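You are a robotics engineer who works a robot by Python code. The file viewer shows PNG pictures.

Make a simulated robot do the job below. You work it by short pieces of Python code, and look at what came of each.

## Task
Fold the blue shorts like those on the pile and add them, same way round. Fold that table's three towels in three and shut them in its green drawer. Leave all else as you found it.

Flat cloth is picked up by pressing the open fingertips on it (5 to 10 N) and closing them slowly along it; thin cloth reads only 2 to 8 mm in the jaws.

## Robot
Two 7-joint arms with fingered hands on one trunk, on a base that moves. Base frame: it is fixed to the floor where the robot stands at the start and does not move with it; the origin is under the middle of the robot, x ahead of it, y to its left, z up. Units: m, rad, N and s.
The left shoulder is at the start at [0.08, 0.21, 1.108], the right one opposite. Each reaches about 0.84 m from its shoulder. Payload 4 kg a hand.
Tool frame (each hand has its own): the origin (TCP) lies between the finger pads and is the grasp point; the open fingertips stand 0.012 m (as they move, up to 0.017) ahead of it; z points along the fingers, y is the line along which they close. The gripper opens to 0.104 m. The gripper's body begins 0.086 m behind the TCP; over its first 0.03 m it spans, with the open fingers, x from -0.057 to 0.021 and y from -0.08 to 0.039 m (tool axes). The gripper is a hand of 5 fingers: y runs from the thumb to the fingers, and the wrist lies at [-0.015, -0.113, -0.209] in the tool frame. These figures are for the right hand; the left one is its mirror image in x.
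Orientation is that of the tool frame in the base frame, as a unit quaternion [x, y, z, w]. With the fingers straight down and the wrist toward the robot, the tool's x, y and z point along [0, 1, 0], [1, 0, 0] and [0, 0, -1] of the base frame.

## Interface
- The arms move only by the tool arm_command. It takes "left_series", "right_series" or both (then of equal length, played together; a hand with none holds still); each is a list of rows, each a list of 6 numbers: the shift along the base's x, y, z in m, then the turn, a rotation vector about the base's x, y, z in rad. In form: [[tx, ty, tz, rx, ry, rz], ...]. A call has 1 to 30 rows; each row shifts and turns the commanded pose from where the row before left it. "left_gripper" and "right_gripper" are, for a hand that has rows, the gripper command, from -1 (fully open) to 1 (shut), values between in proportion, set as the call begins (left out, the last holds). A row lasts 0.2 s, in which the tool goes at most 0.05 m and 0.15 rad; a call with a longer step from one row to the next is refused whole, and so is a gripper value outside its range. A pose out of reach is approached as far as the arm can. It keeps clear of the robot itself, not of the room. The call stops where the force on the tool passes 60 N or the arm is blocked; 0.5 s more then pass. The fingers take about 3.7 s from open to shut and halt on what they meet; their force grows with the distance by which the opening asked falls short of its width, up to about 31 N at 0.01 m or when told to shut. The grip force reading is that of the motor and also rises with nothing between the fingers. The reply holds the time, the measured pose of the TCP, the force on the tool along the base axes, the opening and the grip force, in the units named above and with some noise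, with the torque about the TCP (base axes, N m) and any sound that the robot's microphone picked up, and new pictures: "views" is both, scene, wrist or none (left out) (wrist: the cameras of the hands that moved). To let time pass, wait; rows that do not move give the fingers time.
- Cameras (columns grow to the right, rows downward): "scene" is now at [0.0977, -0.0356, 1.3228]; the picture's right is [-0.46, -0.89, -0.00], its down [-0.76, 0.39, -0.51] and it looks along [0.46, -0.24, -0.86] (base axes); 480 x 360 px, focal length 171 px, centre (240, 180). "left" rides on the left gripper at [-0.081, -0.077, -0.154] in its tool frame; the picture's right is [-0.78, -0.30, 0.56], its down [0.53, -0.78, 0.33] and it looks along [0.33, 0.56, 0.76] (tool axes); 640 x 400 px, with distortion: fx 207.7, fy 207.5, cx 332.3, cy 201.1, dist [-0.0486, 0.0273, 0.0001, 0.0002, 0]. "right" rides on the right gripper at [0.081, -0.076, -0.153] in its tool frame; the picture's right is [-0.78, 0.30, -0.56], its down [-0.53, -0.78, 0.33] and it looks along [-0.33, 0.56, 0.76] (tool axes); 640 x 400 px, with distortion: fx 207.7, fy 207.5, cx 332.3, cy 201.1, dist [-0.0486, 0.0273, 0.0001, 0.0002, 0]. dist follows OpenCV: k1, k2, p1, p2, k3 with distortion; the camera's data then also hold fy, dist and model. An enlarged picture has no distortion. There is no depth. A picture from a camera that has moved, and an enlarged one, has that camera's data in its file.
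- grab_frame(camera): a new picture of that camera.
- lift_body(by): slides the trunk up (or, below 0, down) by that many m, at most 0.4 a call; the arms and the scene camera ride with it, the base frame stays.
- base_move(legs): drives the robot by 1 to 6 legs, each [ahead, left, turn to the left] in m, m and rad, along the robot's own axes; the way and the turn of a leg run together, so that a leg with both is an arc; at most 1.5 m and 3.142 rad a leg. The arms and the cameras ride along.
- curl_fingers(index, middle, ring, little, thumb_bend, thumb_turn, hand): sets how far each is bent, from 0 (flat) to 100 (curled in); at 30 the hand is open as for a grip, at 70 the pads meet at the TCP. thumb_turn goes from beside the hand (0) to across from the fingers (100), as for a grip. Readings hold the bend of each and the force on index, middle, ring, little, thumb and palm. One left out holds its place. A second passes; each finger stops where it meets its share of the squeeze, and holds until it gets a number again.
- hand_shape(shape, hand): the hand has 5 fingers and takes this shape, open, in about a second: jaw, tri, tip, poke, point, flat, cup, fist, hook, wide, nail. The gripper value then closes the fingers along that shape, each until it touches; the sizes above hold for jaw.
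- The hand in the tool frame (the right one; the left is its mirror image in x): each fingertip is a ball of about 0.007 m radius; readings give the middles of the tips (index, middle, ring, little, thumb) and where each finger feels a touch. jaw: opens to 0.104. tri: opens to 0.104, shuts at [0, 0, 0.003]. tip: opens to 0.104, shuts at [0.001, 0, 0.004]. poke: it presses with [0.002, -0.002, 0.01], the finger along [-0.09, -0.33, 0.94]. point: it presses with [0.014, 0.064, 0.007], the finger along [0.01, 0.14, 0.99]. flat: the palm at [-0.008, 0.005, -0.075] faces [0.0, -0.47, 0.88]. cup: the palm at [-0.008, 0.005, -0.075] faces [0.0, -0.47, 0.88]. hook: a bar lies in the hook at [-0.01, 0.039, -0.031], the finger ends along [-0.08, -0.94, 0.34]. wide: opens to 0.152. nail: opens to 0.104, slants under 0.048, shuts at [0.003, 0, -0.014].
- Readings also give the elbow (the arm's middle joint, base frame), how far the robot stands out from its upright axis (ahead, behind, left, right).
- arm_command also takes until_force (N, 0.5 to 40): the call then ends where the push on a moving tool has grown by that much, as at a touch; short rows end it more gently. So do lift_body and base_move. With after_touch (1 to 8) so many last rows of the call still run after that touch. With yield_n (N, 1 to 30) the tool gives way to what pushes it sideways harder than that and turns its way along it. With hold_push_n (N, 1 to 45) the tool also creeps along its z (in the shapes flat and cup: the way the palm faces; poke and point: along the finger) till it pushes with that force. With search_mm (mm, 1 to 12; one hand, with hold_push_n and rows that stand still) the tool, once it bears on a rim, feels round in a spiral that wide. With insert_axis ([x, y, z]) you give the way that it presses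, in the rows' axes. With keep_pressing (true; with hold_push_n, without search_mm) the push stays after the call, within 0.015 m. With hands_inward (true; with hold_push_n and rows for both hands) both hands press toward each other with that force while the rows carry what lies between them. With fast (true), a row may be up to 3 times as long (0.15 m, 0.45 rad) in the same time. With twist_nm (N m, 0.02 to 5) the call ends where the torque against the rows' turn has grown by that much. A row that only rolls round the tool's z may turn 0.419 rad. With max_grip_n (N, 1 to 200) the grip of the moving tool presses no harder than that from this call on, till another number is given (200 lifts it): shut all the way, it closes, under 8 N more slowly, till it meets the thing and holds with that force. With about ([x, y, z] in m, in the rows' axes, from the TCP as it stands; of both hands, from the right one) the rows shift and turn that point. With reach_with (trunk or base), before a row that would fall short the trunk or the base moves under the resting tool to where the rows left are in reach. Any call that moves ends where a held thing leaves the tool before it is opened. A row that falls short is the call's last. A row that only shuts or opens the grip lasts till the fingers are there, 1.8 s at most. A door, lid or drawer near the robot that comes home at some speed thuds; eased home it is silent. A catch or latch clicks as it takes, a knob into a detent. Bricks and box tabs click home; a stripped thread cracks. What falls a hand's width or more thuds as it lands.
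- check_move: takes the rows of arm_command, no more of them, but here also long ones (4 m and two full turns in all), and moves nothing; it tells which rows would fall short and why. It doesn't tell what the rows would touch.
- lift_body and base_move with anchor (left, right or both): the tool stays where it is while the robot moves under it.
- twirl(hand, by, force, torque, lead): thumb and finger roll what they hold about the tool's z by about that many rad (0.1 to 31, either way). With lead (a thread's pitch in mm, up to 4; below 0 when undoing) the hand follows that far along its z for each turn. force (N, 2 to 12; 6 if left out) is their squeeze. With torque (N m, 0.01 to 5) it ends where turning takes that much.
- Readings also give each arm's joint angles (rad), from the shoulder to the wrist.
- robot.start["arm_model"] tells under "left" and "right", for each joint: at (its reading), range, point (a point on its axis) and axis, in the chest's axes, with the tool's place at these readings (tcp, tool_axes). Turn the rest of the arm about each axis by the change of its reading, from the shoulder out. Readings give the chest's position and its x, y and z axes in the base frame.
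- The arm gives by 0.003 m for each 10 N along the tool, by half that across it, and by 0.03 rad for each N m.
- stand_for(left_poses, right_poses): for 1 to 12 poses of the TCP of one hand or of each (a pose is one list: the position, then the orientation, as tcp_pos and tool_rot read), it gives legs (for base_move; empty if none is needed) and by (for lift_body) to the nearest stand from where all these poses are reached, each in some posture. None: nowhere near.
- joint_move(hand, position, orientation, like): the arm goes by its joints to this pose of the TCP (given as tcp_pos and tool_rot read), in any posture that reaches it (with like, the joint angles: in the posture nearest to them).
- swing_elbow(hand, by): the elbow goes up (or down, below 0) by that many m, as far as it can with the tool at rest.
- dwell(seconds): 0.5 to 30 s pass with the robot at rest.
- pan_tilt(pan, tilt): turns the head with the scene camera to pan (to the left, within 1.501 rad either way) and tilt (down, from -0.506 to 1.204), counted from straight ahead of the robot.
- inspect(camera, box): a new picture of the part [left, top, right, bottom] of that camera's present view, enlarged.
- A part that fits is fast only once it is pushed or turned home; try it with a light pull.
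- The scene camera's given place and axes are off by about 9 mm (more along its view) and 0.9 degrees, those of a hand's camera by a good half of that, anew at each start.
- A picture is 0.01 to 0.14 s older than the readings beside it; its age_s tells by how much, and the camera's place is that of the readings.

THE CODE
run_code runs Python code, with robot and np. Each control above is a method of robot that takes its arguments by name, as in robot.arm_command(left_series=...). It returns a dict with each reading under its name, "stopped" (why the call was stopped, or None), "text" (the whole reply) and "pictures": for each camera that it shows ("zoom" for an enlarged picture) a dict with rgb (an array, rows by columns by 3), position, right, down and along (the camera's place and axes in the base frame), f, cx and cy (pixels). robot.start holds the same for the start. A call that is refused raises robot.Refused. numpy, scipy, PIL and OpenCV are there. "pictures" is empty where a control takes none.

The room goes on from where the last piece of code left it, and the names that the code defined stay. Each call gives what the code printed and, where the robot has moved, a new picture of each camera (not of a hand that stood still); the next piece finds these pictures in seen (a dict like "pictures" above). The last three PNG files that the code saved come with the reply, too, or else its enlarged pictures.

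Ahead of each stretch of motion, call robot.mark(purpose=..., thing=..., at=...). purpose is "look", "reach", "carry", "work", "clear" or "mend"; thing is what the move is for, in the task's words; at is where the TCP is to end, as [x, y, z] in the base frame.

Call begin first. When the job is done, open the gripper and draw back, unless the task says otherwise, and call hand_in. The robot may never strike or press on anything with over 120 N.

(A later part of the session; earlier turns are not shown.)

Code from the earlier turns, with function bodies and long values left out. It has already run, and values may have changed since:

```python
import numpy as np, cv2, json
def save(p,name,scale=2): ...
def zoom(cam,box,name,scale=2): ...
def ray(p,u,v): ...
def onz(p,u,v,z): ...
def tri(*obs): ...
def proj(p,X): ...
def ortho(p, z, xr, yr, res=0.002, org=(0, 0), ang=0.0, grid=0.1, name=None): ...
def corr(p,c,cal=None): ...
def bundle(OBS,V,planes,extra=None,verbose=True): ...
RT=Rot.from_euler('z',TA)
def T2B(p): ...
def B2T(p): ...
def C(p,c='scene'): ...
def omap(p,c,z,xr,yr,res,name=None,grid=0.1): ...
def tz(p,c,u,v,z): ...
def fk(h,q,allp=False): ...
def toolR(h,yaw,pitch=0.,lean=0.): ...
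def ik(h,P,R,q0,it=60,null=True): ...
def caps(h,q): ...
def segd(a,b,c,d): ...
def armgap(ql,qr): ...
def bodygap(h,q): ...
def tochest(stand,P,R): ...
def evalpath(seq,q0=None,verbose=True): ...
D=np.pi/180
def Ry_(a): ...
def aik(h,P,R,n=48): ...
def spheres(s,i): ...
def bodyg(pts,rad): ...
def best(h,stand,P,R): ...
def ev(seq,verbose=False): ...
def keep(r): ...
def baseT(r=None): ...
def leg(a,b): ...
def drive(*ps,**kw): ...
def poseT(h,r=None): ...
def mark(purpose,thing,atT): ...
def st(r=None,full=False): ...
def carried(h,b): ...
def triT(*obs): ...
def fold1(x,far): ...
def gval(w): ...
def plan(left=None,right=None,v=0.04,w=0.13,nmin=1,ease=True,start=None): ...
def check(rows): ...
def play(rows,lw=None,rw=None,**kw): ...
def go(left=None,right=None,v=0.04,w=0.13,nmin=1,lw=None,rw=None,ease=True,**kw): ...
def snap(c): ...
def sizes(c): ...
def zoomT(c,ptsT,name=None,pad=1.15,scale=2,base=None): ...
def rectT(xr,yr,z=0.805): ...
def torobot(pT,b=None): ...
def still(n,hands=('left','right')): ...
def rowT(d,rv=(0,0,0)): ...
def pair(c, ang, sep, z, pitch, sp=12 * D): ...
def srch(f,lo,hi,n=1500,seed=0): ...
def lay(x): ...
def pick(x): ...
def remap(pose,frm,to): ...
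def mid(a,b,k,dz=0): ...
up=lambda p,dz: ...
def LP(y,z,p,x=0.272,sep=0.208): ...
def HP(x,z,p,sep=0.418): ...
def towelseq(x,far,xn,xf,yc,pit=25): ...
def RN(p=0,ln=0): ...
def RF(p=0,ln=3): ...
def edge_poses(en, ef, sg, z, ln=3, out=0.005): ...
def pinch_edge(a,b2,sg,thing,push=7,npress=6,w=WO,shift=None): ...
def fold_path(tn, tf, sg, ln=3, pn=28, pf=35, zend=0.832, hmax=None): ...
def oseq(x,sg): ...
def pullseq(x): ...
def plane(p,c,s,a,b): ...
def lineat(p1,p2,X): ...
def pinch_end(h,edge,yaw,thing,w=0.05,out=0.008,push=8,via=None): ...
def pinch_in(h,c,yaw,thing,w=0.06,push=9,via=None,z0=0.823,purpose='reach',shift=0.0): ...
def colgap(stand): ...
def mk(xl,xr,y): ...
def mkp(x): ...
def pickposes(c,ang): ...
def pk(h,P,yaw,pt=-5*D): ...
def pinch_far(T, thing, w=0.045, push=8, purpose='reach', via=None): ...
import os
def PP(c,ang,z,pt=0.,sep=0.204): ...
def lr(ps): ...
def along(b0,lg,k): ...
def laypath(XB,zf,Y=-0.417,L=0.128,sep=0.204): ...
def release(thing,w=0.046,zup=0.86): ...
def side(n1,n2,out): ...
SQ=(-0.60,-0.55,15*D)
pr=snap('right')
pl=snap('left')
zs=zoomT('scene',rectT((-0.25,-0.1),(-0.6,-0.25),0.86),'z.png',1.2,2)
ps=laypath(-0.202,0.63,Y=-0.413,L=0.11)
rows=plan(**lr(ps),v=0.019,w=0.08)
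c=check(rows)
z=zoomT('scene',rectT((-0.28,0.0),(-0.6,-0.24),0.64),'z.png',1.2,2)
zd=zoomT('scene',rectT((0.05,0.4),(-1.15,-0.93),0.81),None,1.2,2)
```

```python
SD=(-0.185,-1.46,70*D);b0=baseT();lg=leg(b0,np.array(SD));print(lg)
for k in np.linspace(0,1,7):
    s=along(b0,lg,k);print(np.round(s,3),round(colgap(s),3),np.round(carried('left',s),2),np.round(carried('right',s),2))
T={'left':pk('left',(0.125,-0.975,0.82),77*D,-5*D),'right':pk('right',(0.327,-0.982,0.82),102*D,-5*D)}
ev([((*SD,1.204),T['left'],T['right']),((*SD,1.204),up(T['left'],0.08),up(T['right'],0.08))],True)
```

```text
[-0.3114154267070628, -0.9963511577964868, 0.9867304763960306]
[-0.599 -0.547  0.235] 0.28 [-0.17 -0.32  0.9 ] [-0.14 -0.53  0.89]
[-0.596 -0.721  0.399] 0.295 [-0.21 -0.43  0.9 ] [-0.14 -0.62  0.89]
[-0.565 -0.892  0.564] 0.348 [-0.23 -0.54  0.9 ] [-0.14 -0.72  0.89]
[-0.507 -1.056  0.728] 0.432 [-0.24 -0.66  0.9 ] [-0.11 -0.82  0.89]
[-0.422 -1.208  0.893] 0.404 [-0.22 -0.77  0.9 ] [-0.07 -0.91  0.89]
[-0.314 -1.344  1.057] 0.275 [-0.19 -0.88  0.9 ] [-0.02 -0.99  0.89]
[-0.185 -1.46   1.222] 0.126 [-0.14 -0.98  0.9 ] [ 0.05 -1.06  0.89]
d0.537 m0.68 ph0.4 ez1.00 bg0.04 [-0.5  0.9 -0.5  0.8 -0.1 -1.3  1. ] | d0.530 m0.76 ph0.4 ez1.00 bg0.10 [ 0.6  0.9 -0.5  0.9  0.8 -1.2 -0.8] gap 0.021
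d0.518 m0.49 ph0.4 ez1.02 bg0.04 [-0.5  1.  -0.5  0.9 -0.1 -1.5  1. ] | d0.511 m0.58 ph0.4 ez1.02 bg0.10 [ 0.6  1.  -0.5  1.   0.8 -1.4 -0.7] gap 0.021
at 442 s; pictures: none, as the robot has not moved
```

```python
import glob
fs=sorted(glob.glob('*.png'),key=os.path.getmtime);print(os.getcwd(),fs[:60])
pics={k:v for k,v in globals().items() if isinstance(v,dict) and 'rgb' in v and 'along' in v}
for k,v in pics.items():
    a=RT.inv().apply(v['along']);print(k,np.shape(v['rgb']),np.round(B2T(v['position']),2),np.round(a,2))
```

```text
/workdir/runs/start0 ['p1.png', 'z1.png', 'z3.png', 's0.png', 'o0.png', 'zr2.png', 'zl2.png', 'zs2.png', 'zp.png', 'floor.png', 'p3.png', 'za.png', 'zb.png', 'zc.png', 'zd.png', 'ze.png', 'zf.png', 'h8.png', 'h9.png', 'h9l.png', 'h9r.png', 'c.png', 'l.png', 'a.png', 'b.png', 'o12.png', 'o34.png', 'z2.png', 'sign.png', 's.png', 'zl.png', 'zr.png', 'z.png', 'o.png', 'od.png']
P1 (360, 480, 3) [-0.35 -0.12  1.36] [ 0.53 -0.63 -0.57]
Z1 (360, 480, 3) [-0.35 -0.12  1.36] [ 0.53 -0.63 -0.57]
Z2 (360, 480, 3) [-0.35 -0.12  1.36] [ 0.53 -0.63 -0.57]
Z3 (360, 480, 3) [-0.35 -0.12  1.36] [ 0.53 -0.63 -0.57]
S0 (360, 480, 3) [-0.34 -0.06  1.32] [ 0.49 -0.15 -0.86]
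L0 (400, 640, 3) [-0.14 -0.12  0.96] [ 0.49  0.43 -0.76]
ZR (397, 640, 3) [-0.15 -0.3   0.99] [ 0.6  -0.23 -0.76]
ZL (397, 640, 3) [-0.14 -0.12  0.96] [ 0.49  0.43 -0.76]
P2 (360, 480, 3) [-0.35 -0.12  1.5 ] [ 0.53 -0.63 -0.57]
R2 (400, 640, 3) [-0.15 -0.3   1.13] [ 0.6  -0.23 -0.76]
L2 (400, 640, 3) [-0.14 -0.12  1.1 ] [ 0.49  0.43 -0.76]
ZR2 (397, 640, 3) [-0.15 -0.3   1.13] [ 0.6  -0.23 -0.76]
ZL2 (397, 640, 3) [-0.14 -0.12  1.1 ] [ 0.49  0.43 -0.76]
ZS2 (360, 480, 3) [-0.35 -0.12  1.5 ] [ 0.53 -0.63 -0.57]
Zp (360, 480, 3) [-0.35 -0.12  1.5 ] [ 0.53 -0.63 -0.57]
p (360, 480, 3) [-0.52 -0.54  1.38] [ 0.54  0.04 -0.84]
P3 (360, 480, 3) [-0.15 -1.17  1.48] [ 0.63 -0.19 -0.75]
Za (360, 480, 3) [-0.15 -1.17  1.48] [ 0.63 -0.19 -0.75]
Zb (397, 640, 3) [-0.21 -1.52  1.13] [ 0.3  -0.57 -0.76]
Zc (397, 640, 3) [-0.08 -1.38  1.1 ] [ 0.65  0.   -0.76]
Zd (360, 480, 3) [-0.15 -1.17  1.48] [ 0.63 -0.19 -0.75]
Ze (397, 640, 3) [-0.21 -1.52  1.13] [ 0.3  -0.57 -0.76]
Zf (397, 640, 3) [-0.08 -1.38  1.1 ] [ 0.65  0.   -0.76]
z (360, 480, 3) [-0.49 -0.54  1.42] [ 0.54  0.02 -0.84]
S4 (360, 480, 3) [-0.12 -1.15  1.47] [ 0.61  0.12 -0.78]
R4 (400, 640, 3) [ 0.16 -1.24  1.13] [ 0.63  0.13 -0.76]
L4 (400, 640, 3) [ 0.07 -1.08  1.1 ] [ 0.18  0.62 -0.76]
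Zs4 (360, 480, 3) [-0.12 -1.15  1.47] [ 0.61  0.12 -0.78]
L5 (400, 640, 3) [ 0.04 -0.73  1.02] [ 0.35 -0.55 -0.76]
R5 (400, 640, 3) [ 0.39 -0.99  1.01] [ 0.48  0.52 -0.71]
S6 (360, 480, 3) [-0.11 -1.38  1.38] [ 0.61  0.09 -0.79]
L6 (400, 640, 3) [ 0.1  -1.25  1.05] [ 0.35 -0.54 -0.76]
R6 (400, 640, 3) [ 0.34 -1.33  1.05] [ 0.45  0.51 -0.73]
Zs6 (360, 480, 3) [-0.11 -1.38  1.38] [ 0.61  0.09 -0.79]
za (397, 640, 3) [ 0.29 -1.48  1.06] [ 0.23 -0.91 -0.35]
zb (397, 640, 3) [ 0.21 -1.49  1.06] [-0.23 -0.91 -0.36]
zc_ (360, 480, 3) [-0.12 -1.47  1.44] [ 0.13 -0.57 -0.81]
pl (400, 640, 3) [-0.29 -0.42  1.08] [ 0.74  0.34 -0.57]
pr (400, 640, 3) [-0.28 -0.5   1.08] [ 0.82 -0.05 -0.57]
S7 (360, 480, 3) [-0.12 -1.27  1.44] [ 0.55 -0.17 -0.81]
L7 (400, 640, 3) [ 0.21 -1.21  1.11] [ 0.61  0.21 -0.76]
R7 (400, 640, 3) [ 0.21 -1.3   1.11] [ 0.61 -0.22 -0.76]
S8 (360, 480, 3) [-0.12 -1.47  1.44] [ 0.13 -0.57 -0.81]
L8 (400, 640, 3) [ 0.29 -1.48  1.06] [ 0.23 -0.91 -0.35]
R8 (400, 640, 3) [ 0.21 -1.49  1.06] [-0.23 -0.91 -0.36]
H8 (397, 640, 3) [ 0.29 -1.48  1.06] [ 0.23 -0.91 -0.35]
H9 (360, 480, 3) [-0.08 -1.57  1.44] [ 0.56 -0.14 -0.81]
H9l (397, 640, 3) [ 0.11 -1.2   1.06] [ 0.91 -0.2  -0.35]
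H9r (397, 640, 3) [ 0.08 -1.27  1.06] [ 0.71 -0.61 -0.36]
Hr (397, 640, 3) [ 0.3  -1.76  1.01] [ 0.88  0.34 -0.34]
Hl (397, 640, 3) [ 0.36 -1.5   1.01] [ 0.59 -0.39 -0.71]
Hs (360, 480, 3) [-0.2  -1.06  1.44] [ 0.57 -0.09 -0.82]
Lx (400, 640, 3) [ 0.31 -1.24  1.22] [ 0.84 -0.37 -0.39]
Rx (400, 640, 3) [ 0.31 -1.71  1.21] [ 0.87  0.39 -0.3 ]
L1_ (400, 640, 3) [ 0.31 -0.54  1.01] [ 0.33 -0.56 -0.76]
R1_ (400, 640, 3) [ 0.5  -0.71  0.99] [ 0.44  0.56 -0.7 ]
Zt (360, 480, 3) [-0.06 -1.16  1.44] [ 0.56  0.17 -0.81]
Lc (400, 640, 3) [-0.01 -0.23  0.91] [ 0.33 -0.91 -0.26]
La (400, 640, 3) [-0.24 -0.45  1.05] [ 0.85 -0.04 -0.52]
Ra (400, 640, 3) [ 0.03 -0.44  1.07] [ 0.18  0.69 -0.7 ]
Zh1 (397, 640, 3) [-0.24 -0.45  1.05] [ 0.85 -0.04 -0.52]
Zh2 (397, 640, 3) [-0.23 -0.49  0.77] [ 0.93  0.34 -0.15]
Z_ (397, 640, 3) [-0.23 -0.49  0.77] [ 0.93  0.34 -0.15]
Zd1 (360, 480, 3) [-0.24 -0.76  1.38] [ 0.3   0.5  -0.82]
Ld (400, 640, 3) [-0.35 -0.51  1.03] [ 0.65  0.39 -0.66]
Zd2 (397, 640, 3) [-0.35 -0.51  1.03] [ 0.65  0.39 -0.66]
Zb_ (360, 480, 3) [-0.24 -0.76  1.38] [ 0.3   0.5  -0.81]
zr (397, 640, 3) [ 0.23 -0.45  0.98] [ 0.21  0.54 -0.82]
zl (397, 640, 3) [ 0.15 -0.45  0.98] [-0.22  0.54 -0.82]
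zs (360, 480, 3) [-0.49 -0.54  1.42] [ 0.54  0.02 -0.84]
z2 (360, 480, 3) [-0.17 -0.73  1.38] [ 0.26  0.52 -0.81]
ps_ (360, 480, 3) [-0.52 -0.54  1.38] [ 0.54  0.04 -0.84]
zd (360, 480, 3) [-0.49 -0.54  1.42] [ 0.54  0.02 -0.84]
at 442 s; pictures: none, as the robot has not moved
```

```python
VIA=(-0.49,-0.95,38*D)
for a_,b_ in ((baseT(),np.array(VIA)),(np.array(VIA),np.array(SD))):
    lg=leg(a_,b_);print([round(colgap(along(a_,lg,k)),2) for k in np.linspace(0,1,6)])
mark('reach','dark towel',carried('right',SD))
drive(VIA,SD)
zd=zoomT('scene',rectT((0.05,0.4),(-1.15,-0.93),0.81),'z.png',1.2,2)
omap(zd,'scene',0.815,(0.03,0.42),(-1.17,-0.92),0.0005,'od.png',0.05)
st()
```

```text
[np.float64(0.28), np.float64(0.27), np.float64(0.27), np.float64(0.29), np.float64(0.31), np.float64(0.33)]
[np.float64(0.33), np.float64(0.42), np.float64(0.38), np.float64(0.31), np.float64(0.22), np.float64(0.13)]
legs [[-0.078 -0.413  0.428]
 [-0.236 -0.554  0.559]] -> [-0.1801 -1.4636  1.222 ] stopped None
t 448.2 stopped None baseT [-0.1801 -1.4636  1.222 ] chest z 1.204
  left posT [-0.1336 -0.9848  0.8952] z [ 0.09  0.19 -0.98] y [0.58 0.79 0.21] F [0.7 1.3 0.2] w 0.0525 gf 0.0 ff [0.1, 0.1, 0.0, 0.0, 0.1, 0.1] elbz 0.904
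  right posT [ 0.0543 -1.0656  0.8949] z [ 0.09  0.19 -0.98] y [0.17 0.96 0.2 ] F [ 0.3  0.9 -0.3] w 0.0525 gf 0.1 ff [0.0, 0.0, 0.0, 0.0, 0.0, 0.0] elbz 0.904
at 448 s; pictures: scene, right, left, z.png, od.png
```

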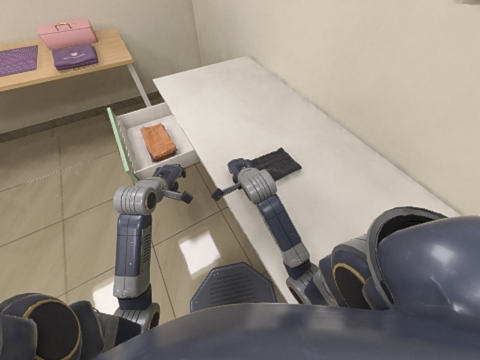

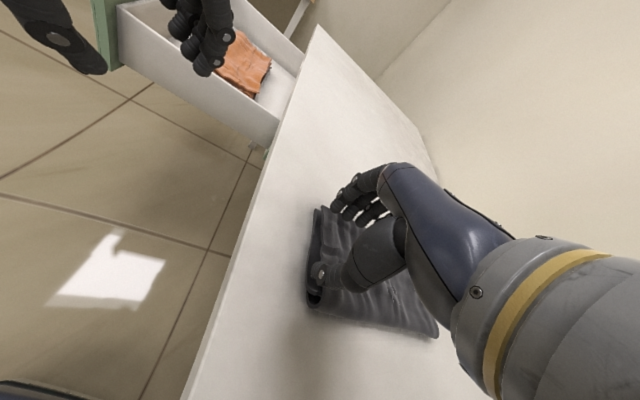

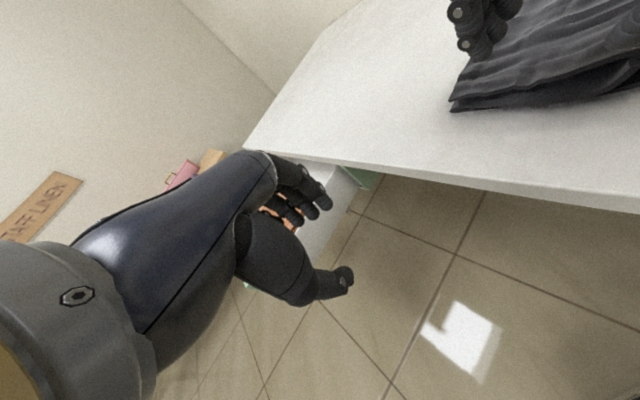

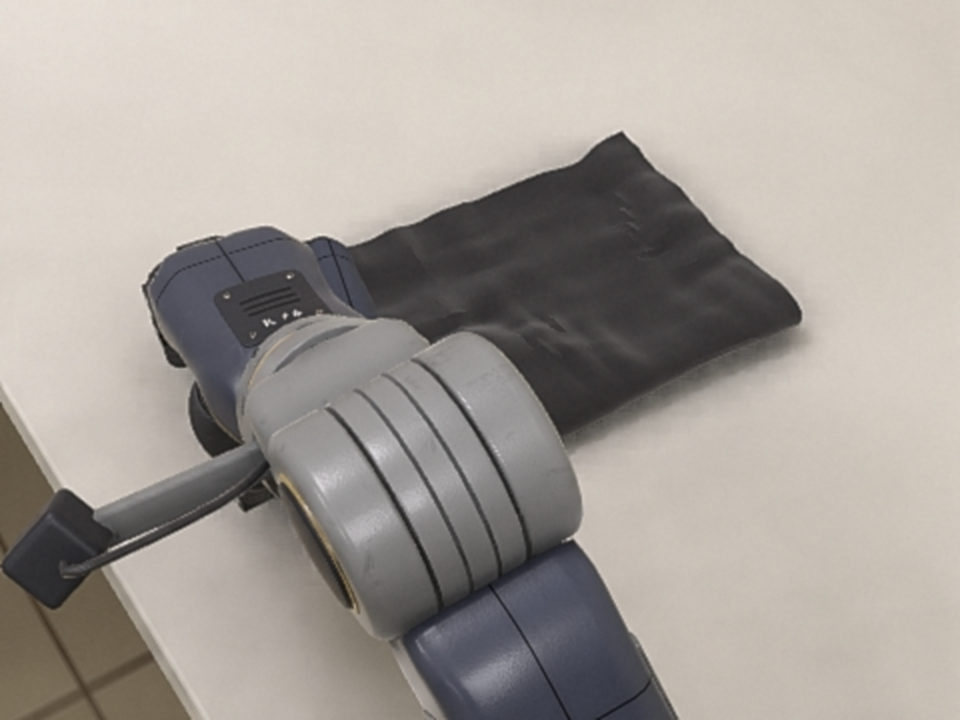

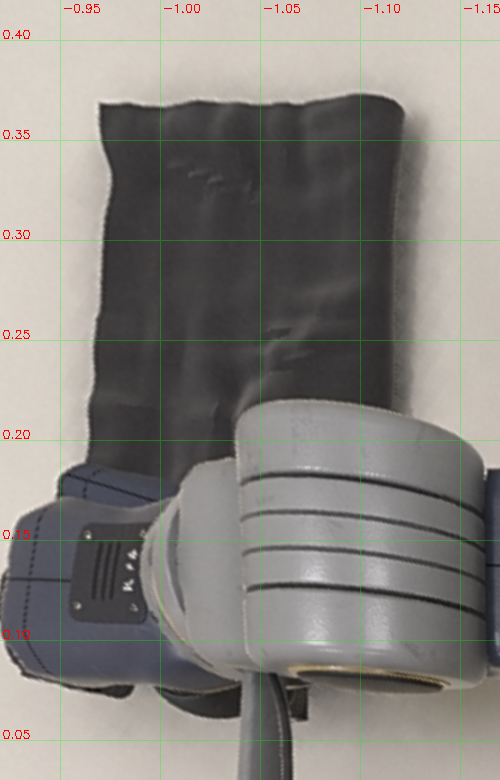

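```python
T={'left':pk('left',(0.128,-0.977,0.825),77*D,-5*D),'right':pk('right',(0.329,-0.985,0.825),102*D,-5*D)}
l0,r0=poseT('left'),poseT('right');Lh,Rh=up(T['left'],0.042),up(T['right'],0.042)
rows=plan(left=[mid(l0,Lh,0.6,0.012),Lh],right=[mid(r0,Rh,0.6,0.012),Rh],v=0.036);c=check(rows)
if 'every row is in reach' in c['text']:
    mark('reach','dark towel',T['right'][0]);r=play(rows)
st()
zr=snap('right');zl=snap('left')
for z_ in (zr,zl): z_['rgb']=(255*(np.asarray(z_['rgb'])/255.)**0.6).astype(np.uint8)
omap(zr,'right',0.818,(0.04,0.42),(-1.15,-0.91),0.0005,'o1.png',0.02);omap(zl,'left',0.818,(0.04,0.42),(-1.15,-0.91),0.0005,'o2.png',0.02)
side('o2.png','o1.png','o.png')
```

```text
check: 10 rows; every row is in reach
left fingertips at the last pose, as now bent (base frame): [[0.418, -0.989, 0.861], [0.403, -0.982, 0.86], [0.388, -0.977, 0.864], [0.375, -0.968, 0.876], [0.386, -1.049, 0.867]]
right fingertips at the last pose, as now bent (base frame): [[0.589, -1.028, 0.86], [0.606, -1.028, 0.86], [0.623, -1.027, 0.865], [0.637, -1.023, 0.876], [0.598, -1.095, 0.867]]
t 451.3 stopped None baseT [-0.18   -1.4637  1.222 ] chest z 1.2043
  left posT [ 0.1276 -0.9763  0.8666] z [-0.02 -0.09 -1.  ] y [ 0.23  0.97 -0.09] F [0.5 1.2 1.3] w 0.0525 gf 0.1 ff [0.1, 0.0, 0.0, 0.0, 0.1, 0.0] elbz 1.018
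  right posT [ 0.3283 -0.985   0.8664] z [ 0.02 -0.08 -1.  ] y [-0.21  0.97 -0.08] F [0.2 1.3 0.2] w 0.0525 gf 0.1 ff [0.1, 0.0, 0.0, 0.0, 0.1, 0.0] elbz 0.989
  >> ["left joints allow a turn about the tool's z of: [1.92, -0.698]", "right joints allow a turn about the tool's z of: [2.443, -0.698]"]
at 451 s; pictures: scene, right, left, o.png
```

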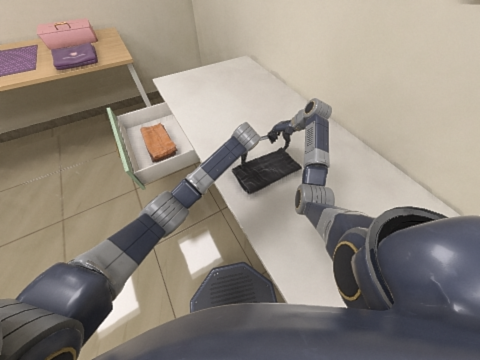

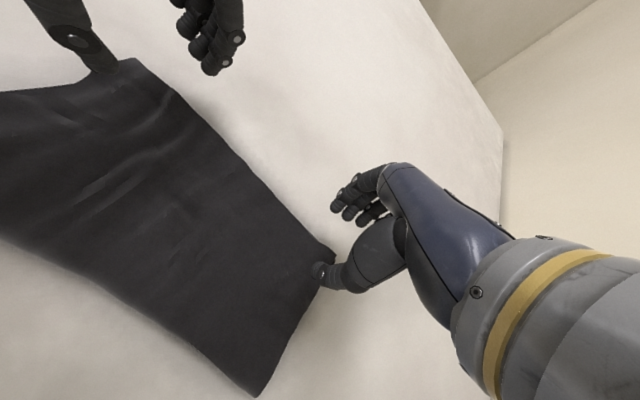

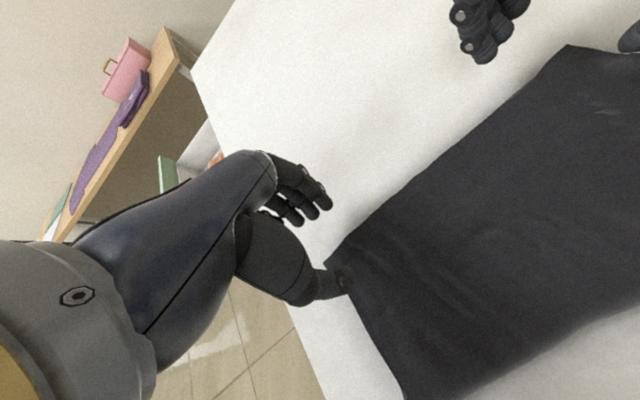

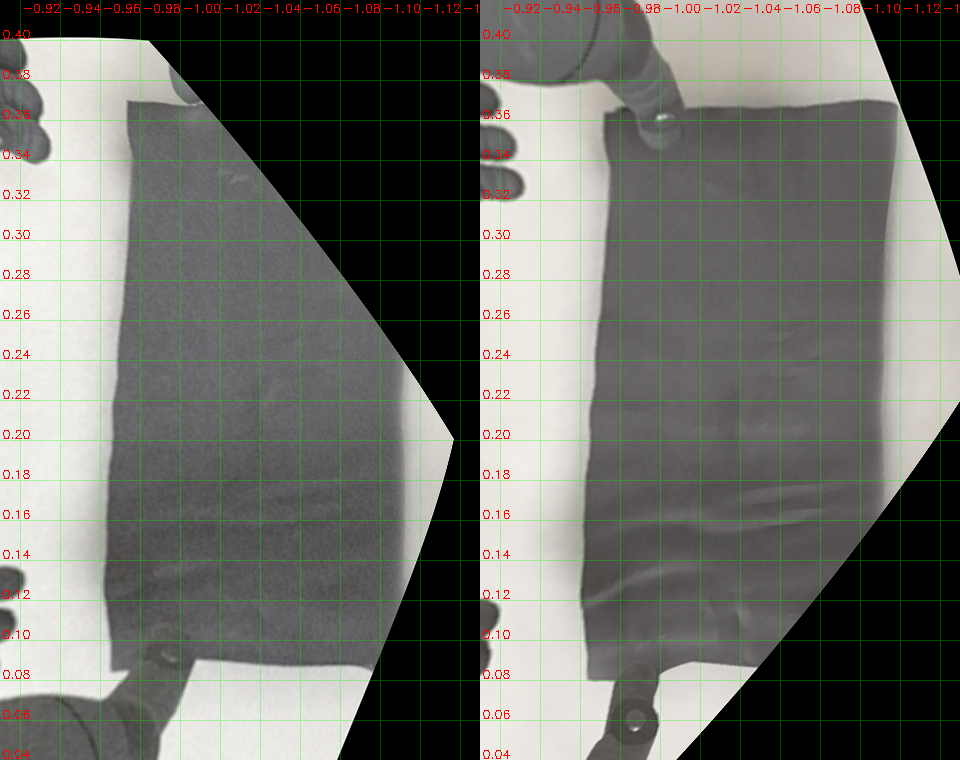

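```python
T={'left':pk('left',(0.128,-0.976,0.823),76*D,-5*D),'right':pk('right',(0.328,-0.986,0.823),101*D,-5*D)}
r=pinch_far(T,'dark towel',w=0.052)
st(full=True)
pl_,pr_=poseT('left')[0],poseT('right')[0];c_=(pl_+pr_)/2;ang=np.arctan2(*(pr_-pl_)[[1,0]])+np.pi/2;sp_=np.linalg.norm(pr_-pl_);print(c_,ang/D,sp_)
a,b=PP((c_[0],c_[1]-0.013),ang,0.893,0,min(sp_,0.206))
mark('carry','dark towel',a[0])
r=go(left=[a],right=[b],v=0.017)
st()
def bright(p,name,scale=2,g=0.55):
    q=dict(p);q['rgb']=(255*(np.asarray(p['rgb'])/255.)**g).astype(np.uint8);save(q,name,scale)
z=zoomT('scene',rectT((0.06,0.39),(-1.13,-0.95),0.84),None,1.15,2);bright(z,'z.png')
bright(zoom('left',[280,0,640,330],'zl.png',1.4),'zl.png',1.4);bright(zoom('right',[20,0,400,330],'zr.png',1.4),'zr.png',1.4)
```

```text
pressed [('left', array([ 0.1275, -0.9763,  0.8155]), [1.9, 2.4, 6.7], [0.0, 0.1, 0.1, 0.1, 0.0, 0.0]), ('right', array([ 0.3287, -0.9863,  0.8157]), [-1.3, 1.4, 7.6], [0.0, 0.1, 0.0, 0.0, 0.1, 0.0])]
t 458.3 stopped None baseT [-0.1801 -1.4638  1.222 ] chest z 1.2043
  left posT [ 0.1242 -0.9984  0.8183] z [-0.02 -0.08 -1.  ] y [ 0.24  0.97 -0.08] F [3.  4.1 7.3] w 0.0 gf 30.7 ff [0.1, 0.1, 0.0, 0.1, 0.1, 0.0] elbz 0.996
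     q [-0.447, 0.855, -0.675, 0.929, -0.01, -1.375, 1.107] bend [69.0, 70.0, 72.0, 72.0, 69.0, 100.0] tips [[-0.0067, 0.0033, 0.0049], [0.0091, 0.0048, 0.0041], [0.0278, -0.0002, -0.0005], [0.0419, 0.0026, -0.0118], [-0.001, -0.0122, 0.004]]
  right posT [ 0.3316 -1.0085  0.818 ] z [ 0.01 -0.09 -1.  ] y [-0.19  0.98 -0.09] F [-2.5  1.9  9.2] w 0.0 gf 30.3 ff [0.1, 0.0, 0.0, 0.0, 0.0, 0.0] elbz 0.969
     q [0.387, 0.74, -0.014, 0.995, 0.447, -1.388, -0.915] bend [69.0, 70.0, 71.0, 72.0, 65.0, 100.0] tips [[0.0064, 0.0052, 0.0048], [-0.0095, 0.0043, 0.0042], [-0.0271, 0.0002, 0.0001], [-0.0425, 0.002, -0.0114], [-0.0004, -0.0126, 0.0029]]
  >> ["left joints allow a turn about the tool's z of: [1.92, -0.698]", "right joints allow a turn about the tool's z of: [2.443, -0.698]"]
[ 0.2279 -1.0034  0.8181] 87.22861016052671 0.20765919194680504
t 460.4 stopped None baseT [-0.1801 -1.4637  1.222 ] chest z 1.2043
  left posT [ 0.1236 -1.0114  0.8884] z [-0.   -0.01 -1.  ] y [ 0.26  0.97 -0.01] F [ 2.3  2.1 -1.1] w 0.0 gf 31.0 ff [0.0, 0.1, 0.0, 0.0, 0.0, 0.0] elbz 1.001
  right posT [ 0.3318 -1.0221  0.888 ] z [ 0.   -0.01 -1.  ] y [-0.18  0.98 -0.01] F [-2.6  1.6 -0.5] w 0.0 gf 30.6 ff [0.0, 0.1, 0.0, 0.0, 0.1, 0.0] elbz 0.969
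  >> ["left joints allow a turn about the tool's z of: [2.269, -1.047]", "right joints allow a turn about the tool's z of: [2.967, -1.222]"]
at 461 s; pictures: scene, right, left, z.png, zl.png, zr.png
```

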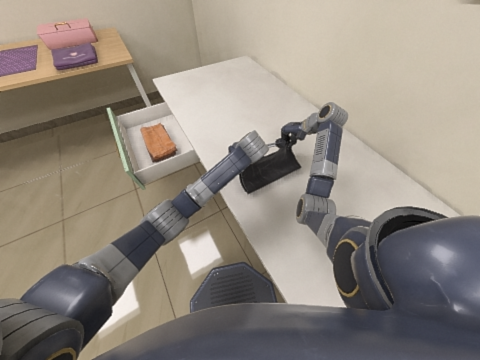

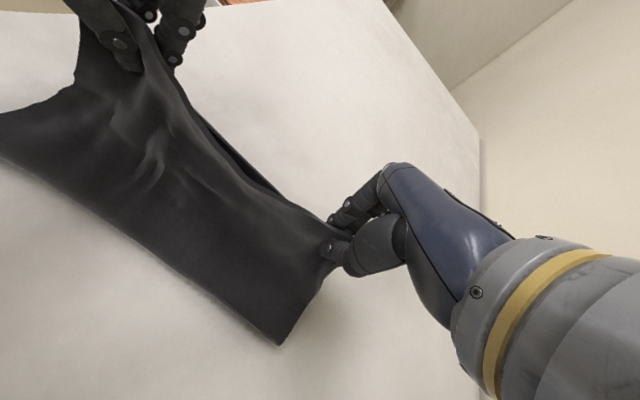

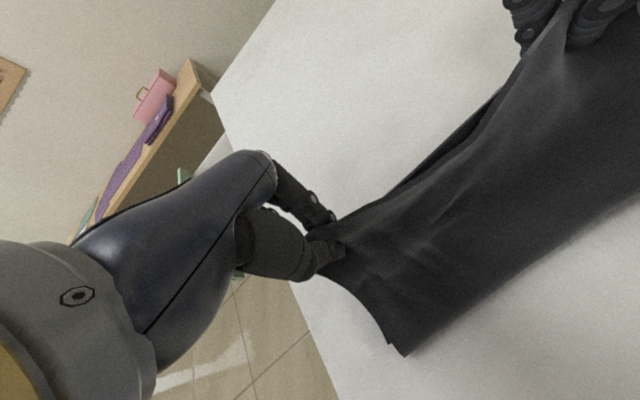

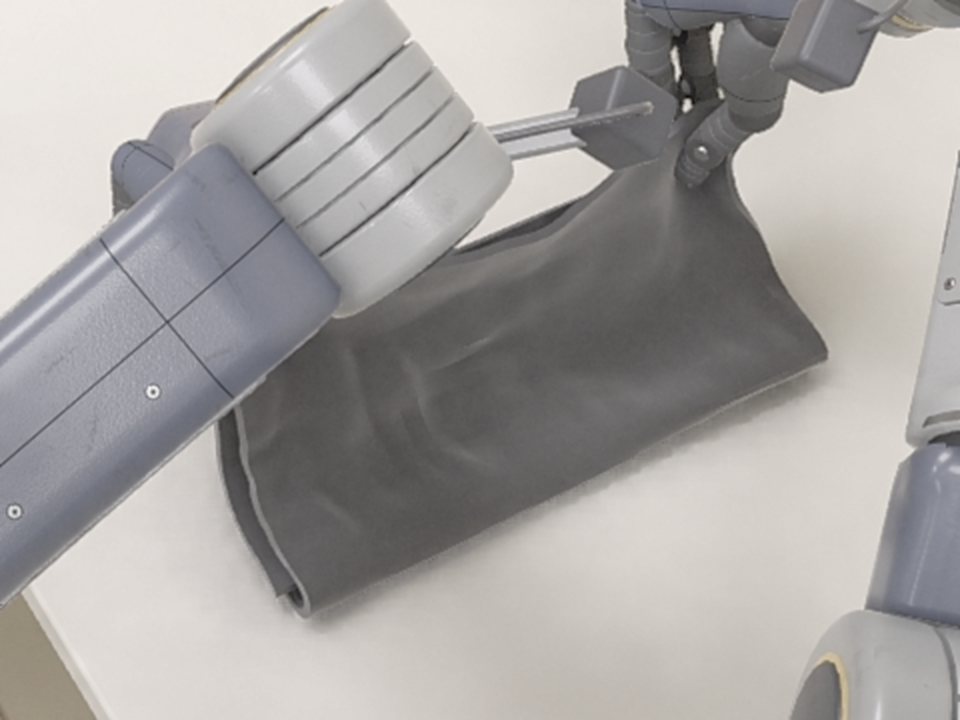

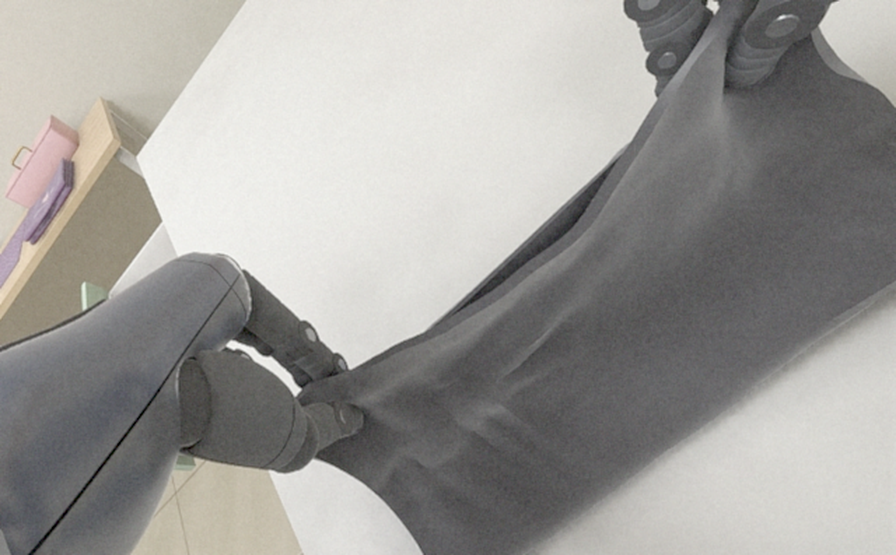

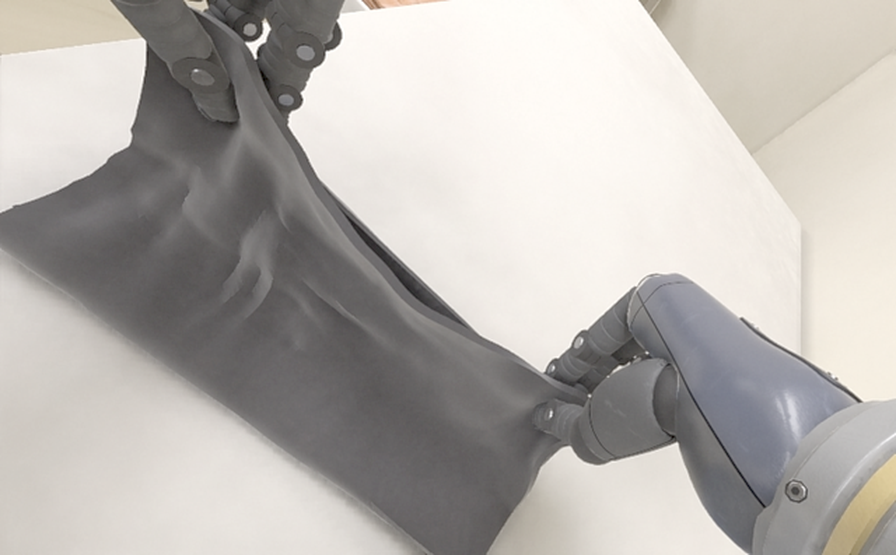

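```python
b0=baseT()
E=[remap(p,SQ,b0) for p in PP((-0.165,-0.425),12*D,0.96,15*D)]
ps=[PP((0.218,-1.028),87*D,0.942,5*D,0.205),PP((0.13,-1.03),82*D,0.964,12*D),E]
rows=plan(**lr(ps),v=0.026,w=0.08);c=check(rows)
if 'every row is in reach' in c['text']:
    mark('carry','dark towel',E[0][0]);r=play(rows)
    st()
    if not r['stopped']:
        z=zoomT('scene',rectT((-0.2,0.12),(-1.12,-0.92),0.89),None,1.2,2);bright(z,'z.png')
```

```text
check: 14 rows; every row is in reach
left fingertips at the last pose, as now bent (base frame): [[0.154, -0.994, 0.956], [0.143, -0.982, 0.956], [0.126, -0.973, 0.962], [0.116, -0.964, 0.975], [0.139, -1.0, 0.954]]
right fingertips at the last pose, as now bent (base frame): [[0.313, -1.096, 0.956], [0.33, -1.103, 0.957], [0.343, -1.113, 0.962], [0.355, -1.12, 0.975], [0.313, -1.113, 0.954]]
t 464.3 stopped None baseT [-0.18   -1.4637  1.222 ] chest z 1.204
  left posT [-0.1284 -0.996   0.96  ] z [ 0.11  0.24 -0.96] y [0.58 0.77 0.26] F [-0.5  1.4  0. ] w 0.0 gf 31.0 ff [0.0, 0.1, 0.0, 0.1, 0.1, 0.0] elbz 0.909
  right posT [ 0.0602 -1.0752  0.9601] z [ 0.1   0.24 -0.97] y [0.16 0.95 0.26] F [-0.5  0.9  0.2] w 0.0 gf 31.2 ff [0.0, 0.0, 0.1, 0.0, 0.0, 0.0] elbz 0.905
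  >> ["left joints allow a turn about the tool's z of: [4.014, -1.047]", "right joints allow a turn about the tool's z of: [3.665, -4.189]"]
at 465 s; pictures: scene, right, left, z.png
```

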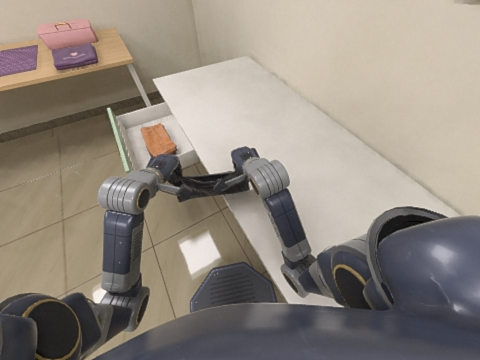

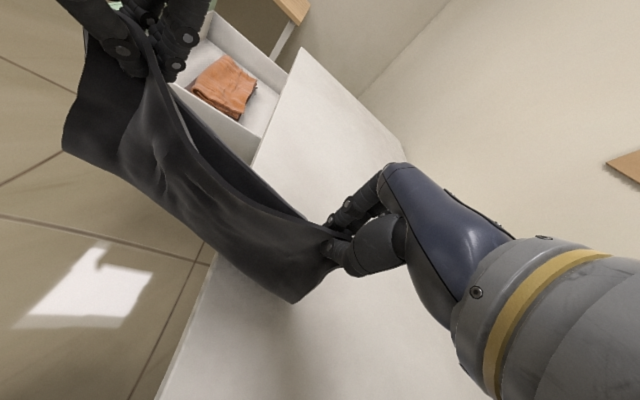

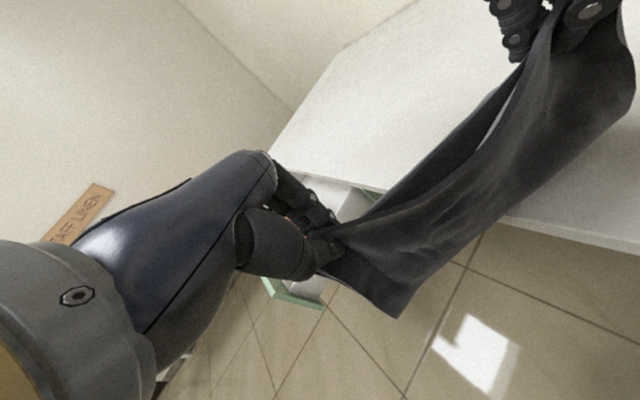

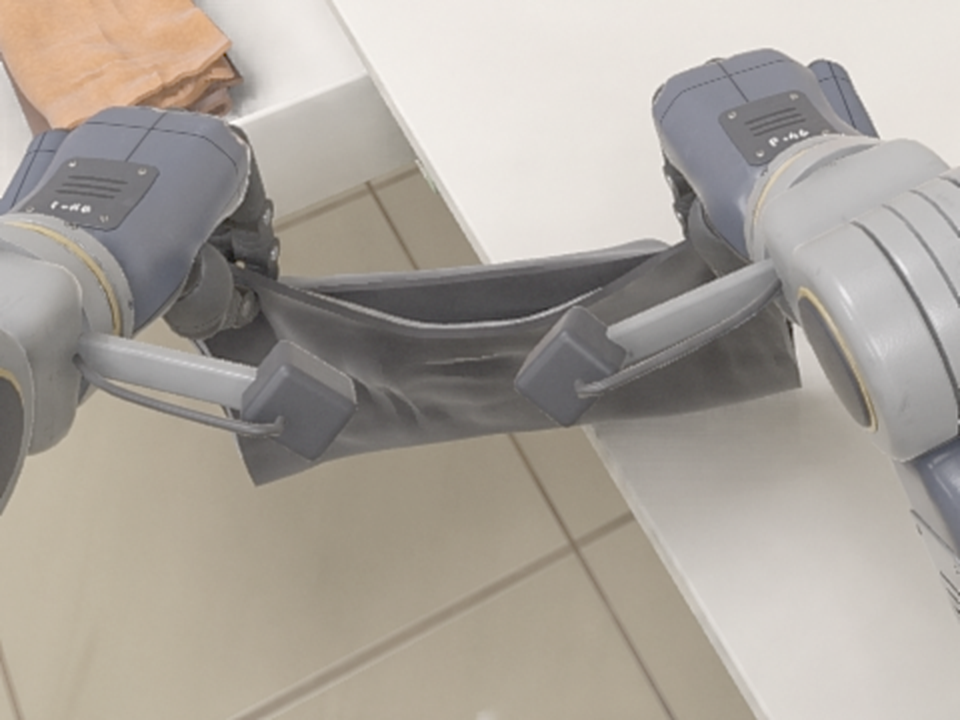

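```python
SQ3=(-0.60,-0.535,13*D)
mark('carry','dark towel',carried('left',SQ3))
drive(VIA,SQ3)
st()
pr=snap('right');pl=snap('left');zs=zoomT('scene',rectT((-0.25,-0.1),(-0.6,-0.25),0.86),None,1.2,2);bright(zs,'z.png',2,0.7)
```

```text
legs [[ 0.237  0.56  -0.559]
 [ 0.08   0.425 -0.436]] -> [-0.6098 -0.5292  0.229 ] stopped None
t 470.4 stopped None baseT [-0.6098 -0.5292  0.229 ] chest z 1.204
  left posT [-0.1859 -0.3203  0.9608] z [ 0.26  0.04 -0.96] y [ 0.96 -0.07  0.26] F [2.4 1.  2.2] w 0.0 gf 31.4 ff [0.0, 0.0, 0.0, 0.0, 0.0, 0.0] elbz 0.909
  right posT [-0.1501 -0.5219  0.9603] z [ 0.26  0.05 -0.97] y [0.89 0.38 0.25] F [-1.4  2.1 -0.2] w 0.0 gf 31.7 ff [0.1, 0.1, 0.0, 0.0, 0.0, 0.0] elbz 0.905
at 471 s; pictures: scene, right, left, z.png
```

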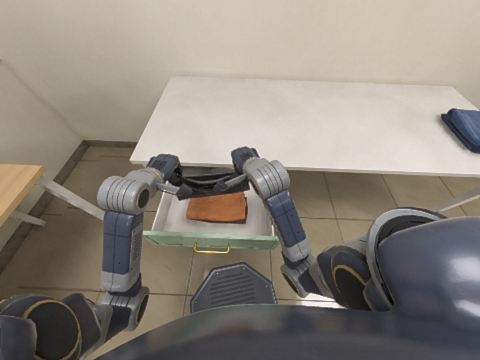

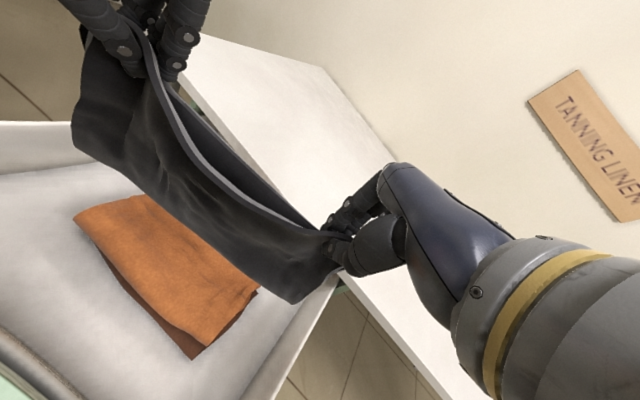

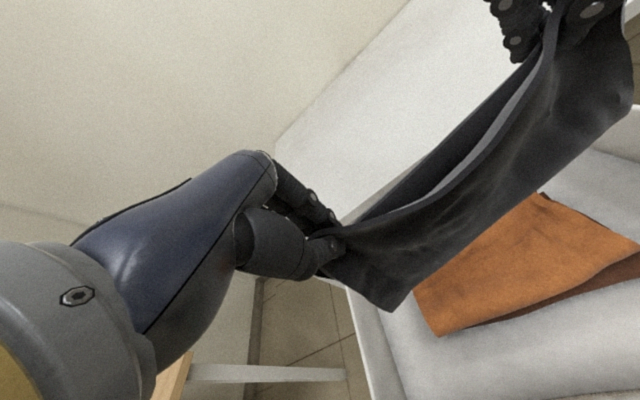

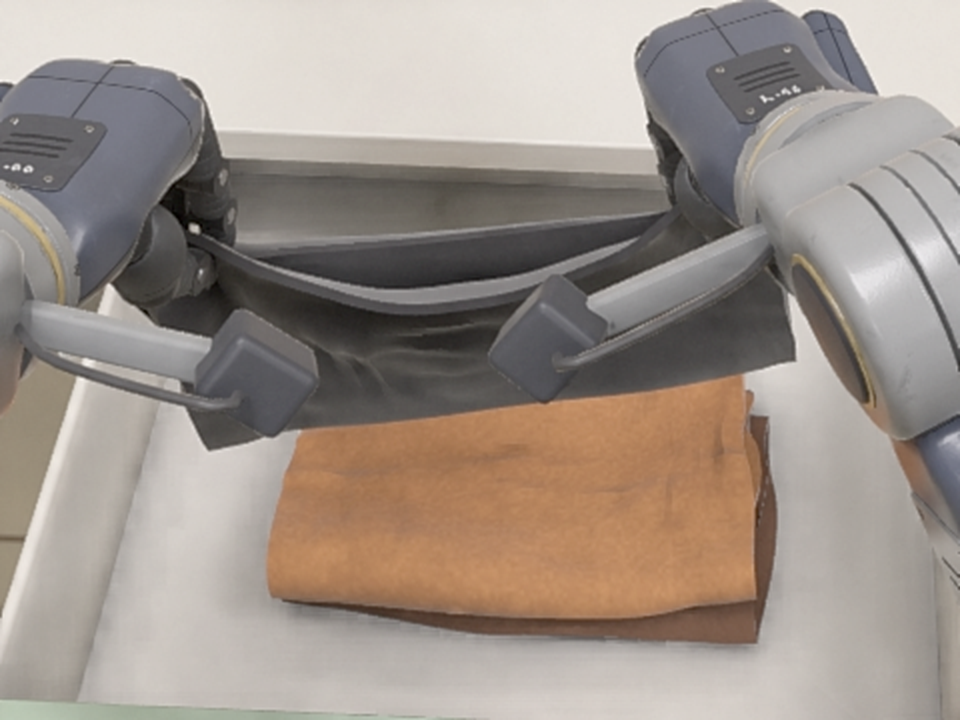

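```python
print(triT((zs,'scene',2,209,449),(pr,'right',1,73,146),(pl,'left',1,392,312)))
print(triT((zs,'scene',2,795,360),(pr,'right',1,292,304)))
print('orange corners',triT((zs,'scene',2,270,590),(pr,'right',1,73,218),(pl,'left',1,438,336)),triT((zs,'scene',2,755,598),(pr,'right',1,206,346)))
```

```text
(array([-0.2188, -0.2952,  0.841 ]), array([0.0016, 0.0008, 0.0023]))
(array([-0.1636, -0.5632,  0.8491]), array([0.0011, 0.0011]))
orange corners (array([-0.2206, -0.2801,  0.6605]), array([0.0019, 0.0007, 0.0025])) (array([-0.2081, -0.5543,  0.644 ]), array([0.0004, 0.0004]))
at 471 s; pictures: none, as the robot has not moved
```

```python
ps=laypath(-0.203,0.651,Y=-0.414,L=0.117)
rows=plan(**lr(ps),v=0.019,w=0.08);c=check(rows)
if 'every row is in reach' in c['text']:
    mark('carry','dark towel',ps[-1][0][0]);r=play(rows)
st()
z=zoomT('scene',rectT((-0.28,0.0),(-0.6,-0.24),0.66),None,1.2,2);bright(z,'z.png',2,0.7)
```

```text
check: 20 rows; every row is in reach
left fingertips at the last pose, as now bent (base frame): [[0.302, -0.333, 0.672], [0.306, -0.315, 0.672], [0.31, -0.299, 0.677], [0.317, -0.287, 0.689], [0.29, -0.323, 0.674]]
right fingertips at the last pose, as now bent (base frame): [[0.266, -0.519, 0.673], [0.269, -0.536, 0.671], [0.267, -0.553, 0.676], [0.267, -0.567, 0.689], [0.253, -0.527, 0.674]]
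t 476.2 stopped None baseT [-0.6098 -0.5289  0.229 ] chest z 1.2045
  left posT [-0.0922 -0.312   0.6762] z [ 0. -0. -1.] y [ 0.97 -0.23  0.  ] F [3.  1.  2.8] w 0.0 gf 30.3 ff [0.0, 0.0, 0.0, 0.0, 0.0, 0.0] elbz 0.924
  right posT [-0.0928 -0.5144  0.677 ] z [ 0.01 -0.   -1.  ] y [0.97 0.23 0.01] F [1.2 1.3 2. ] w 0.0 gf 31.4 ff [0.1, 0.0, 0.0, 0.0, 0.0, 0.0] elbz 0.905
  >> ["left joints allow a turn about the tool's z of: [1.222, -1.92]", "right joints allow a turn about the tool's z of: [1.92, -2.269]"]
at 476 s; pictures: scene, right, left, z.png
```

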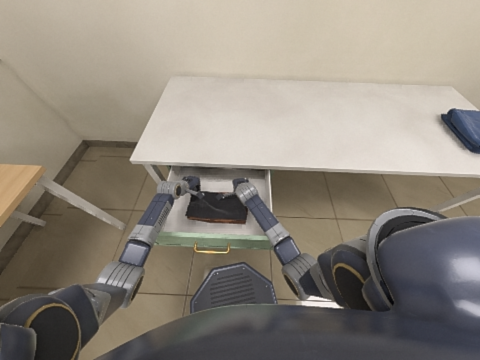

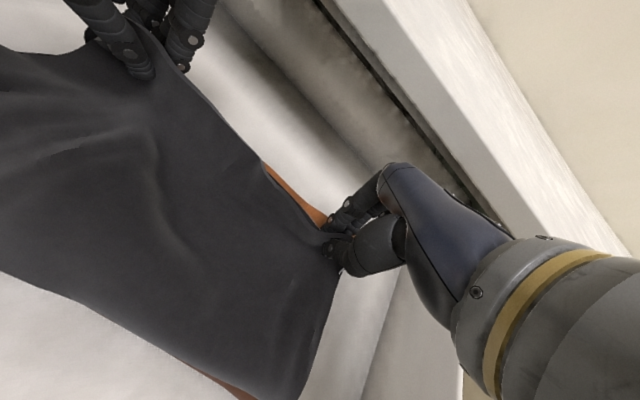

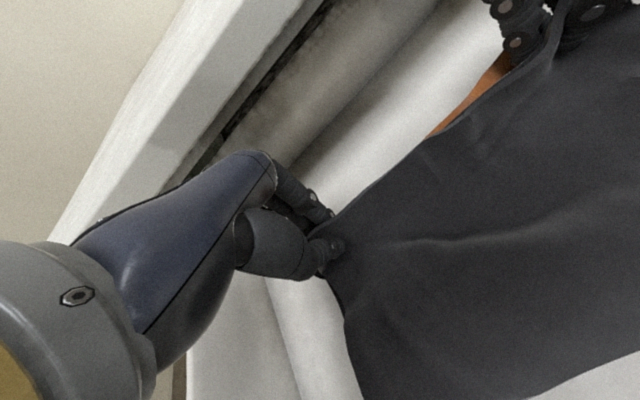

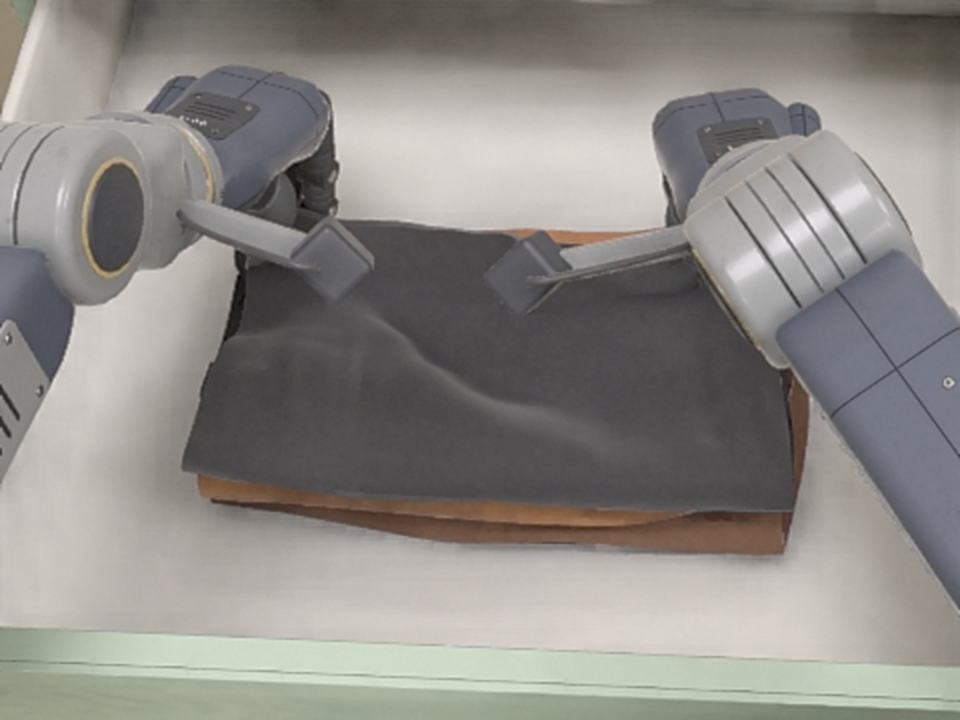

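```python
a={};n=7
for h in ('left','right'):
    p,R=poseT(h);f=R[:,1].copy();f[2]=0;f/=np.linalg.norm(f)
    a[h+'_series']=[rowT(f*0.002)]*n+[[0.]*6];a[h+'_gripper']=gval(0.046)
mark('clear','dark towel',[-0.22,-0.27,0.86])
keep(robot.arm_command(**a))
c=(poseT('left')[0]+poseT('right')[0])/2
ps=[PP((c[0]-0.004,c[1]),0,c[2]+0.03,3*D),PP((c[0]-0.05,c[1]),0,c[2]+0.10,10*D,0.225),((np.array([-0.22,-0.27,0.86]),toolR('left',-13*D,18*D)),(np.array([-0.2,-0.60,0.89]),toolR('right',15*D,18*D)))]
r=go(**lr(ps),v=0.035)
st()
z=zoomT('scene',rectT((-0.28,0.0),(-0.6,-0.24),0.66),None,1.2,2);bright(z,'z.png',2,0.7)
z2=dict(z);z2['rgb']=(255*(np.asarray(z['rgb'])/255.)**0.7).astype(np.uint8)
omap(z2,'scene',0.66,(-0.3,0.0),(-0.62,-0.22),0.0005,'o.png',0.05)
zr=zoomT('right',rectT((-0.25,-0.03),(-0.58,-0.4),0.645),None,1.2,2);bright(zr,'zr.png',1.5,0.7)
```

```text
t 480.8 stopped None baseT [-0.6098 -0.5289  0.229 ] chest z 1.2045
  left posT [-0.2197 -0.2701  0.8608] z [ 0.3  -0.07 -0.95] y [ 0.93 -0.21  0.31] F [2.1 1.5 0.3] w 0.0465 gf 0.1 ff [0.0, 0.0, 0.1, 0.1, 0.0, 0.0] elbz 0.914
  right posT [-0.2004 -0.6002  0.8907] z [ 0.29  0.08 -0.95] y [0.92 0.25 0.31] F [ 1.2  1.9 -0.9] w 0.0458 gf 0.1 ff [0.0, 0.0, 0.0, 0.0, 0.0, 0.1] elbz 0.944
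  >> ["left joints allow a turn about the tool's z of: [4.712, -2.443]", "right joints allow a turn about the tool's z of: [1.222, -1.571]"]
at 481 s; pictures: scene, right, left, z.png, o.png, zr.png
```

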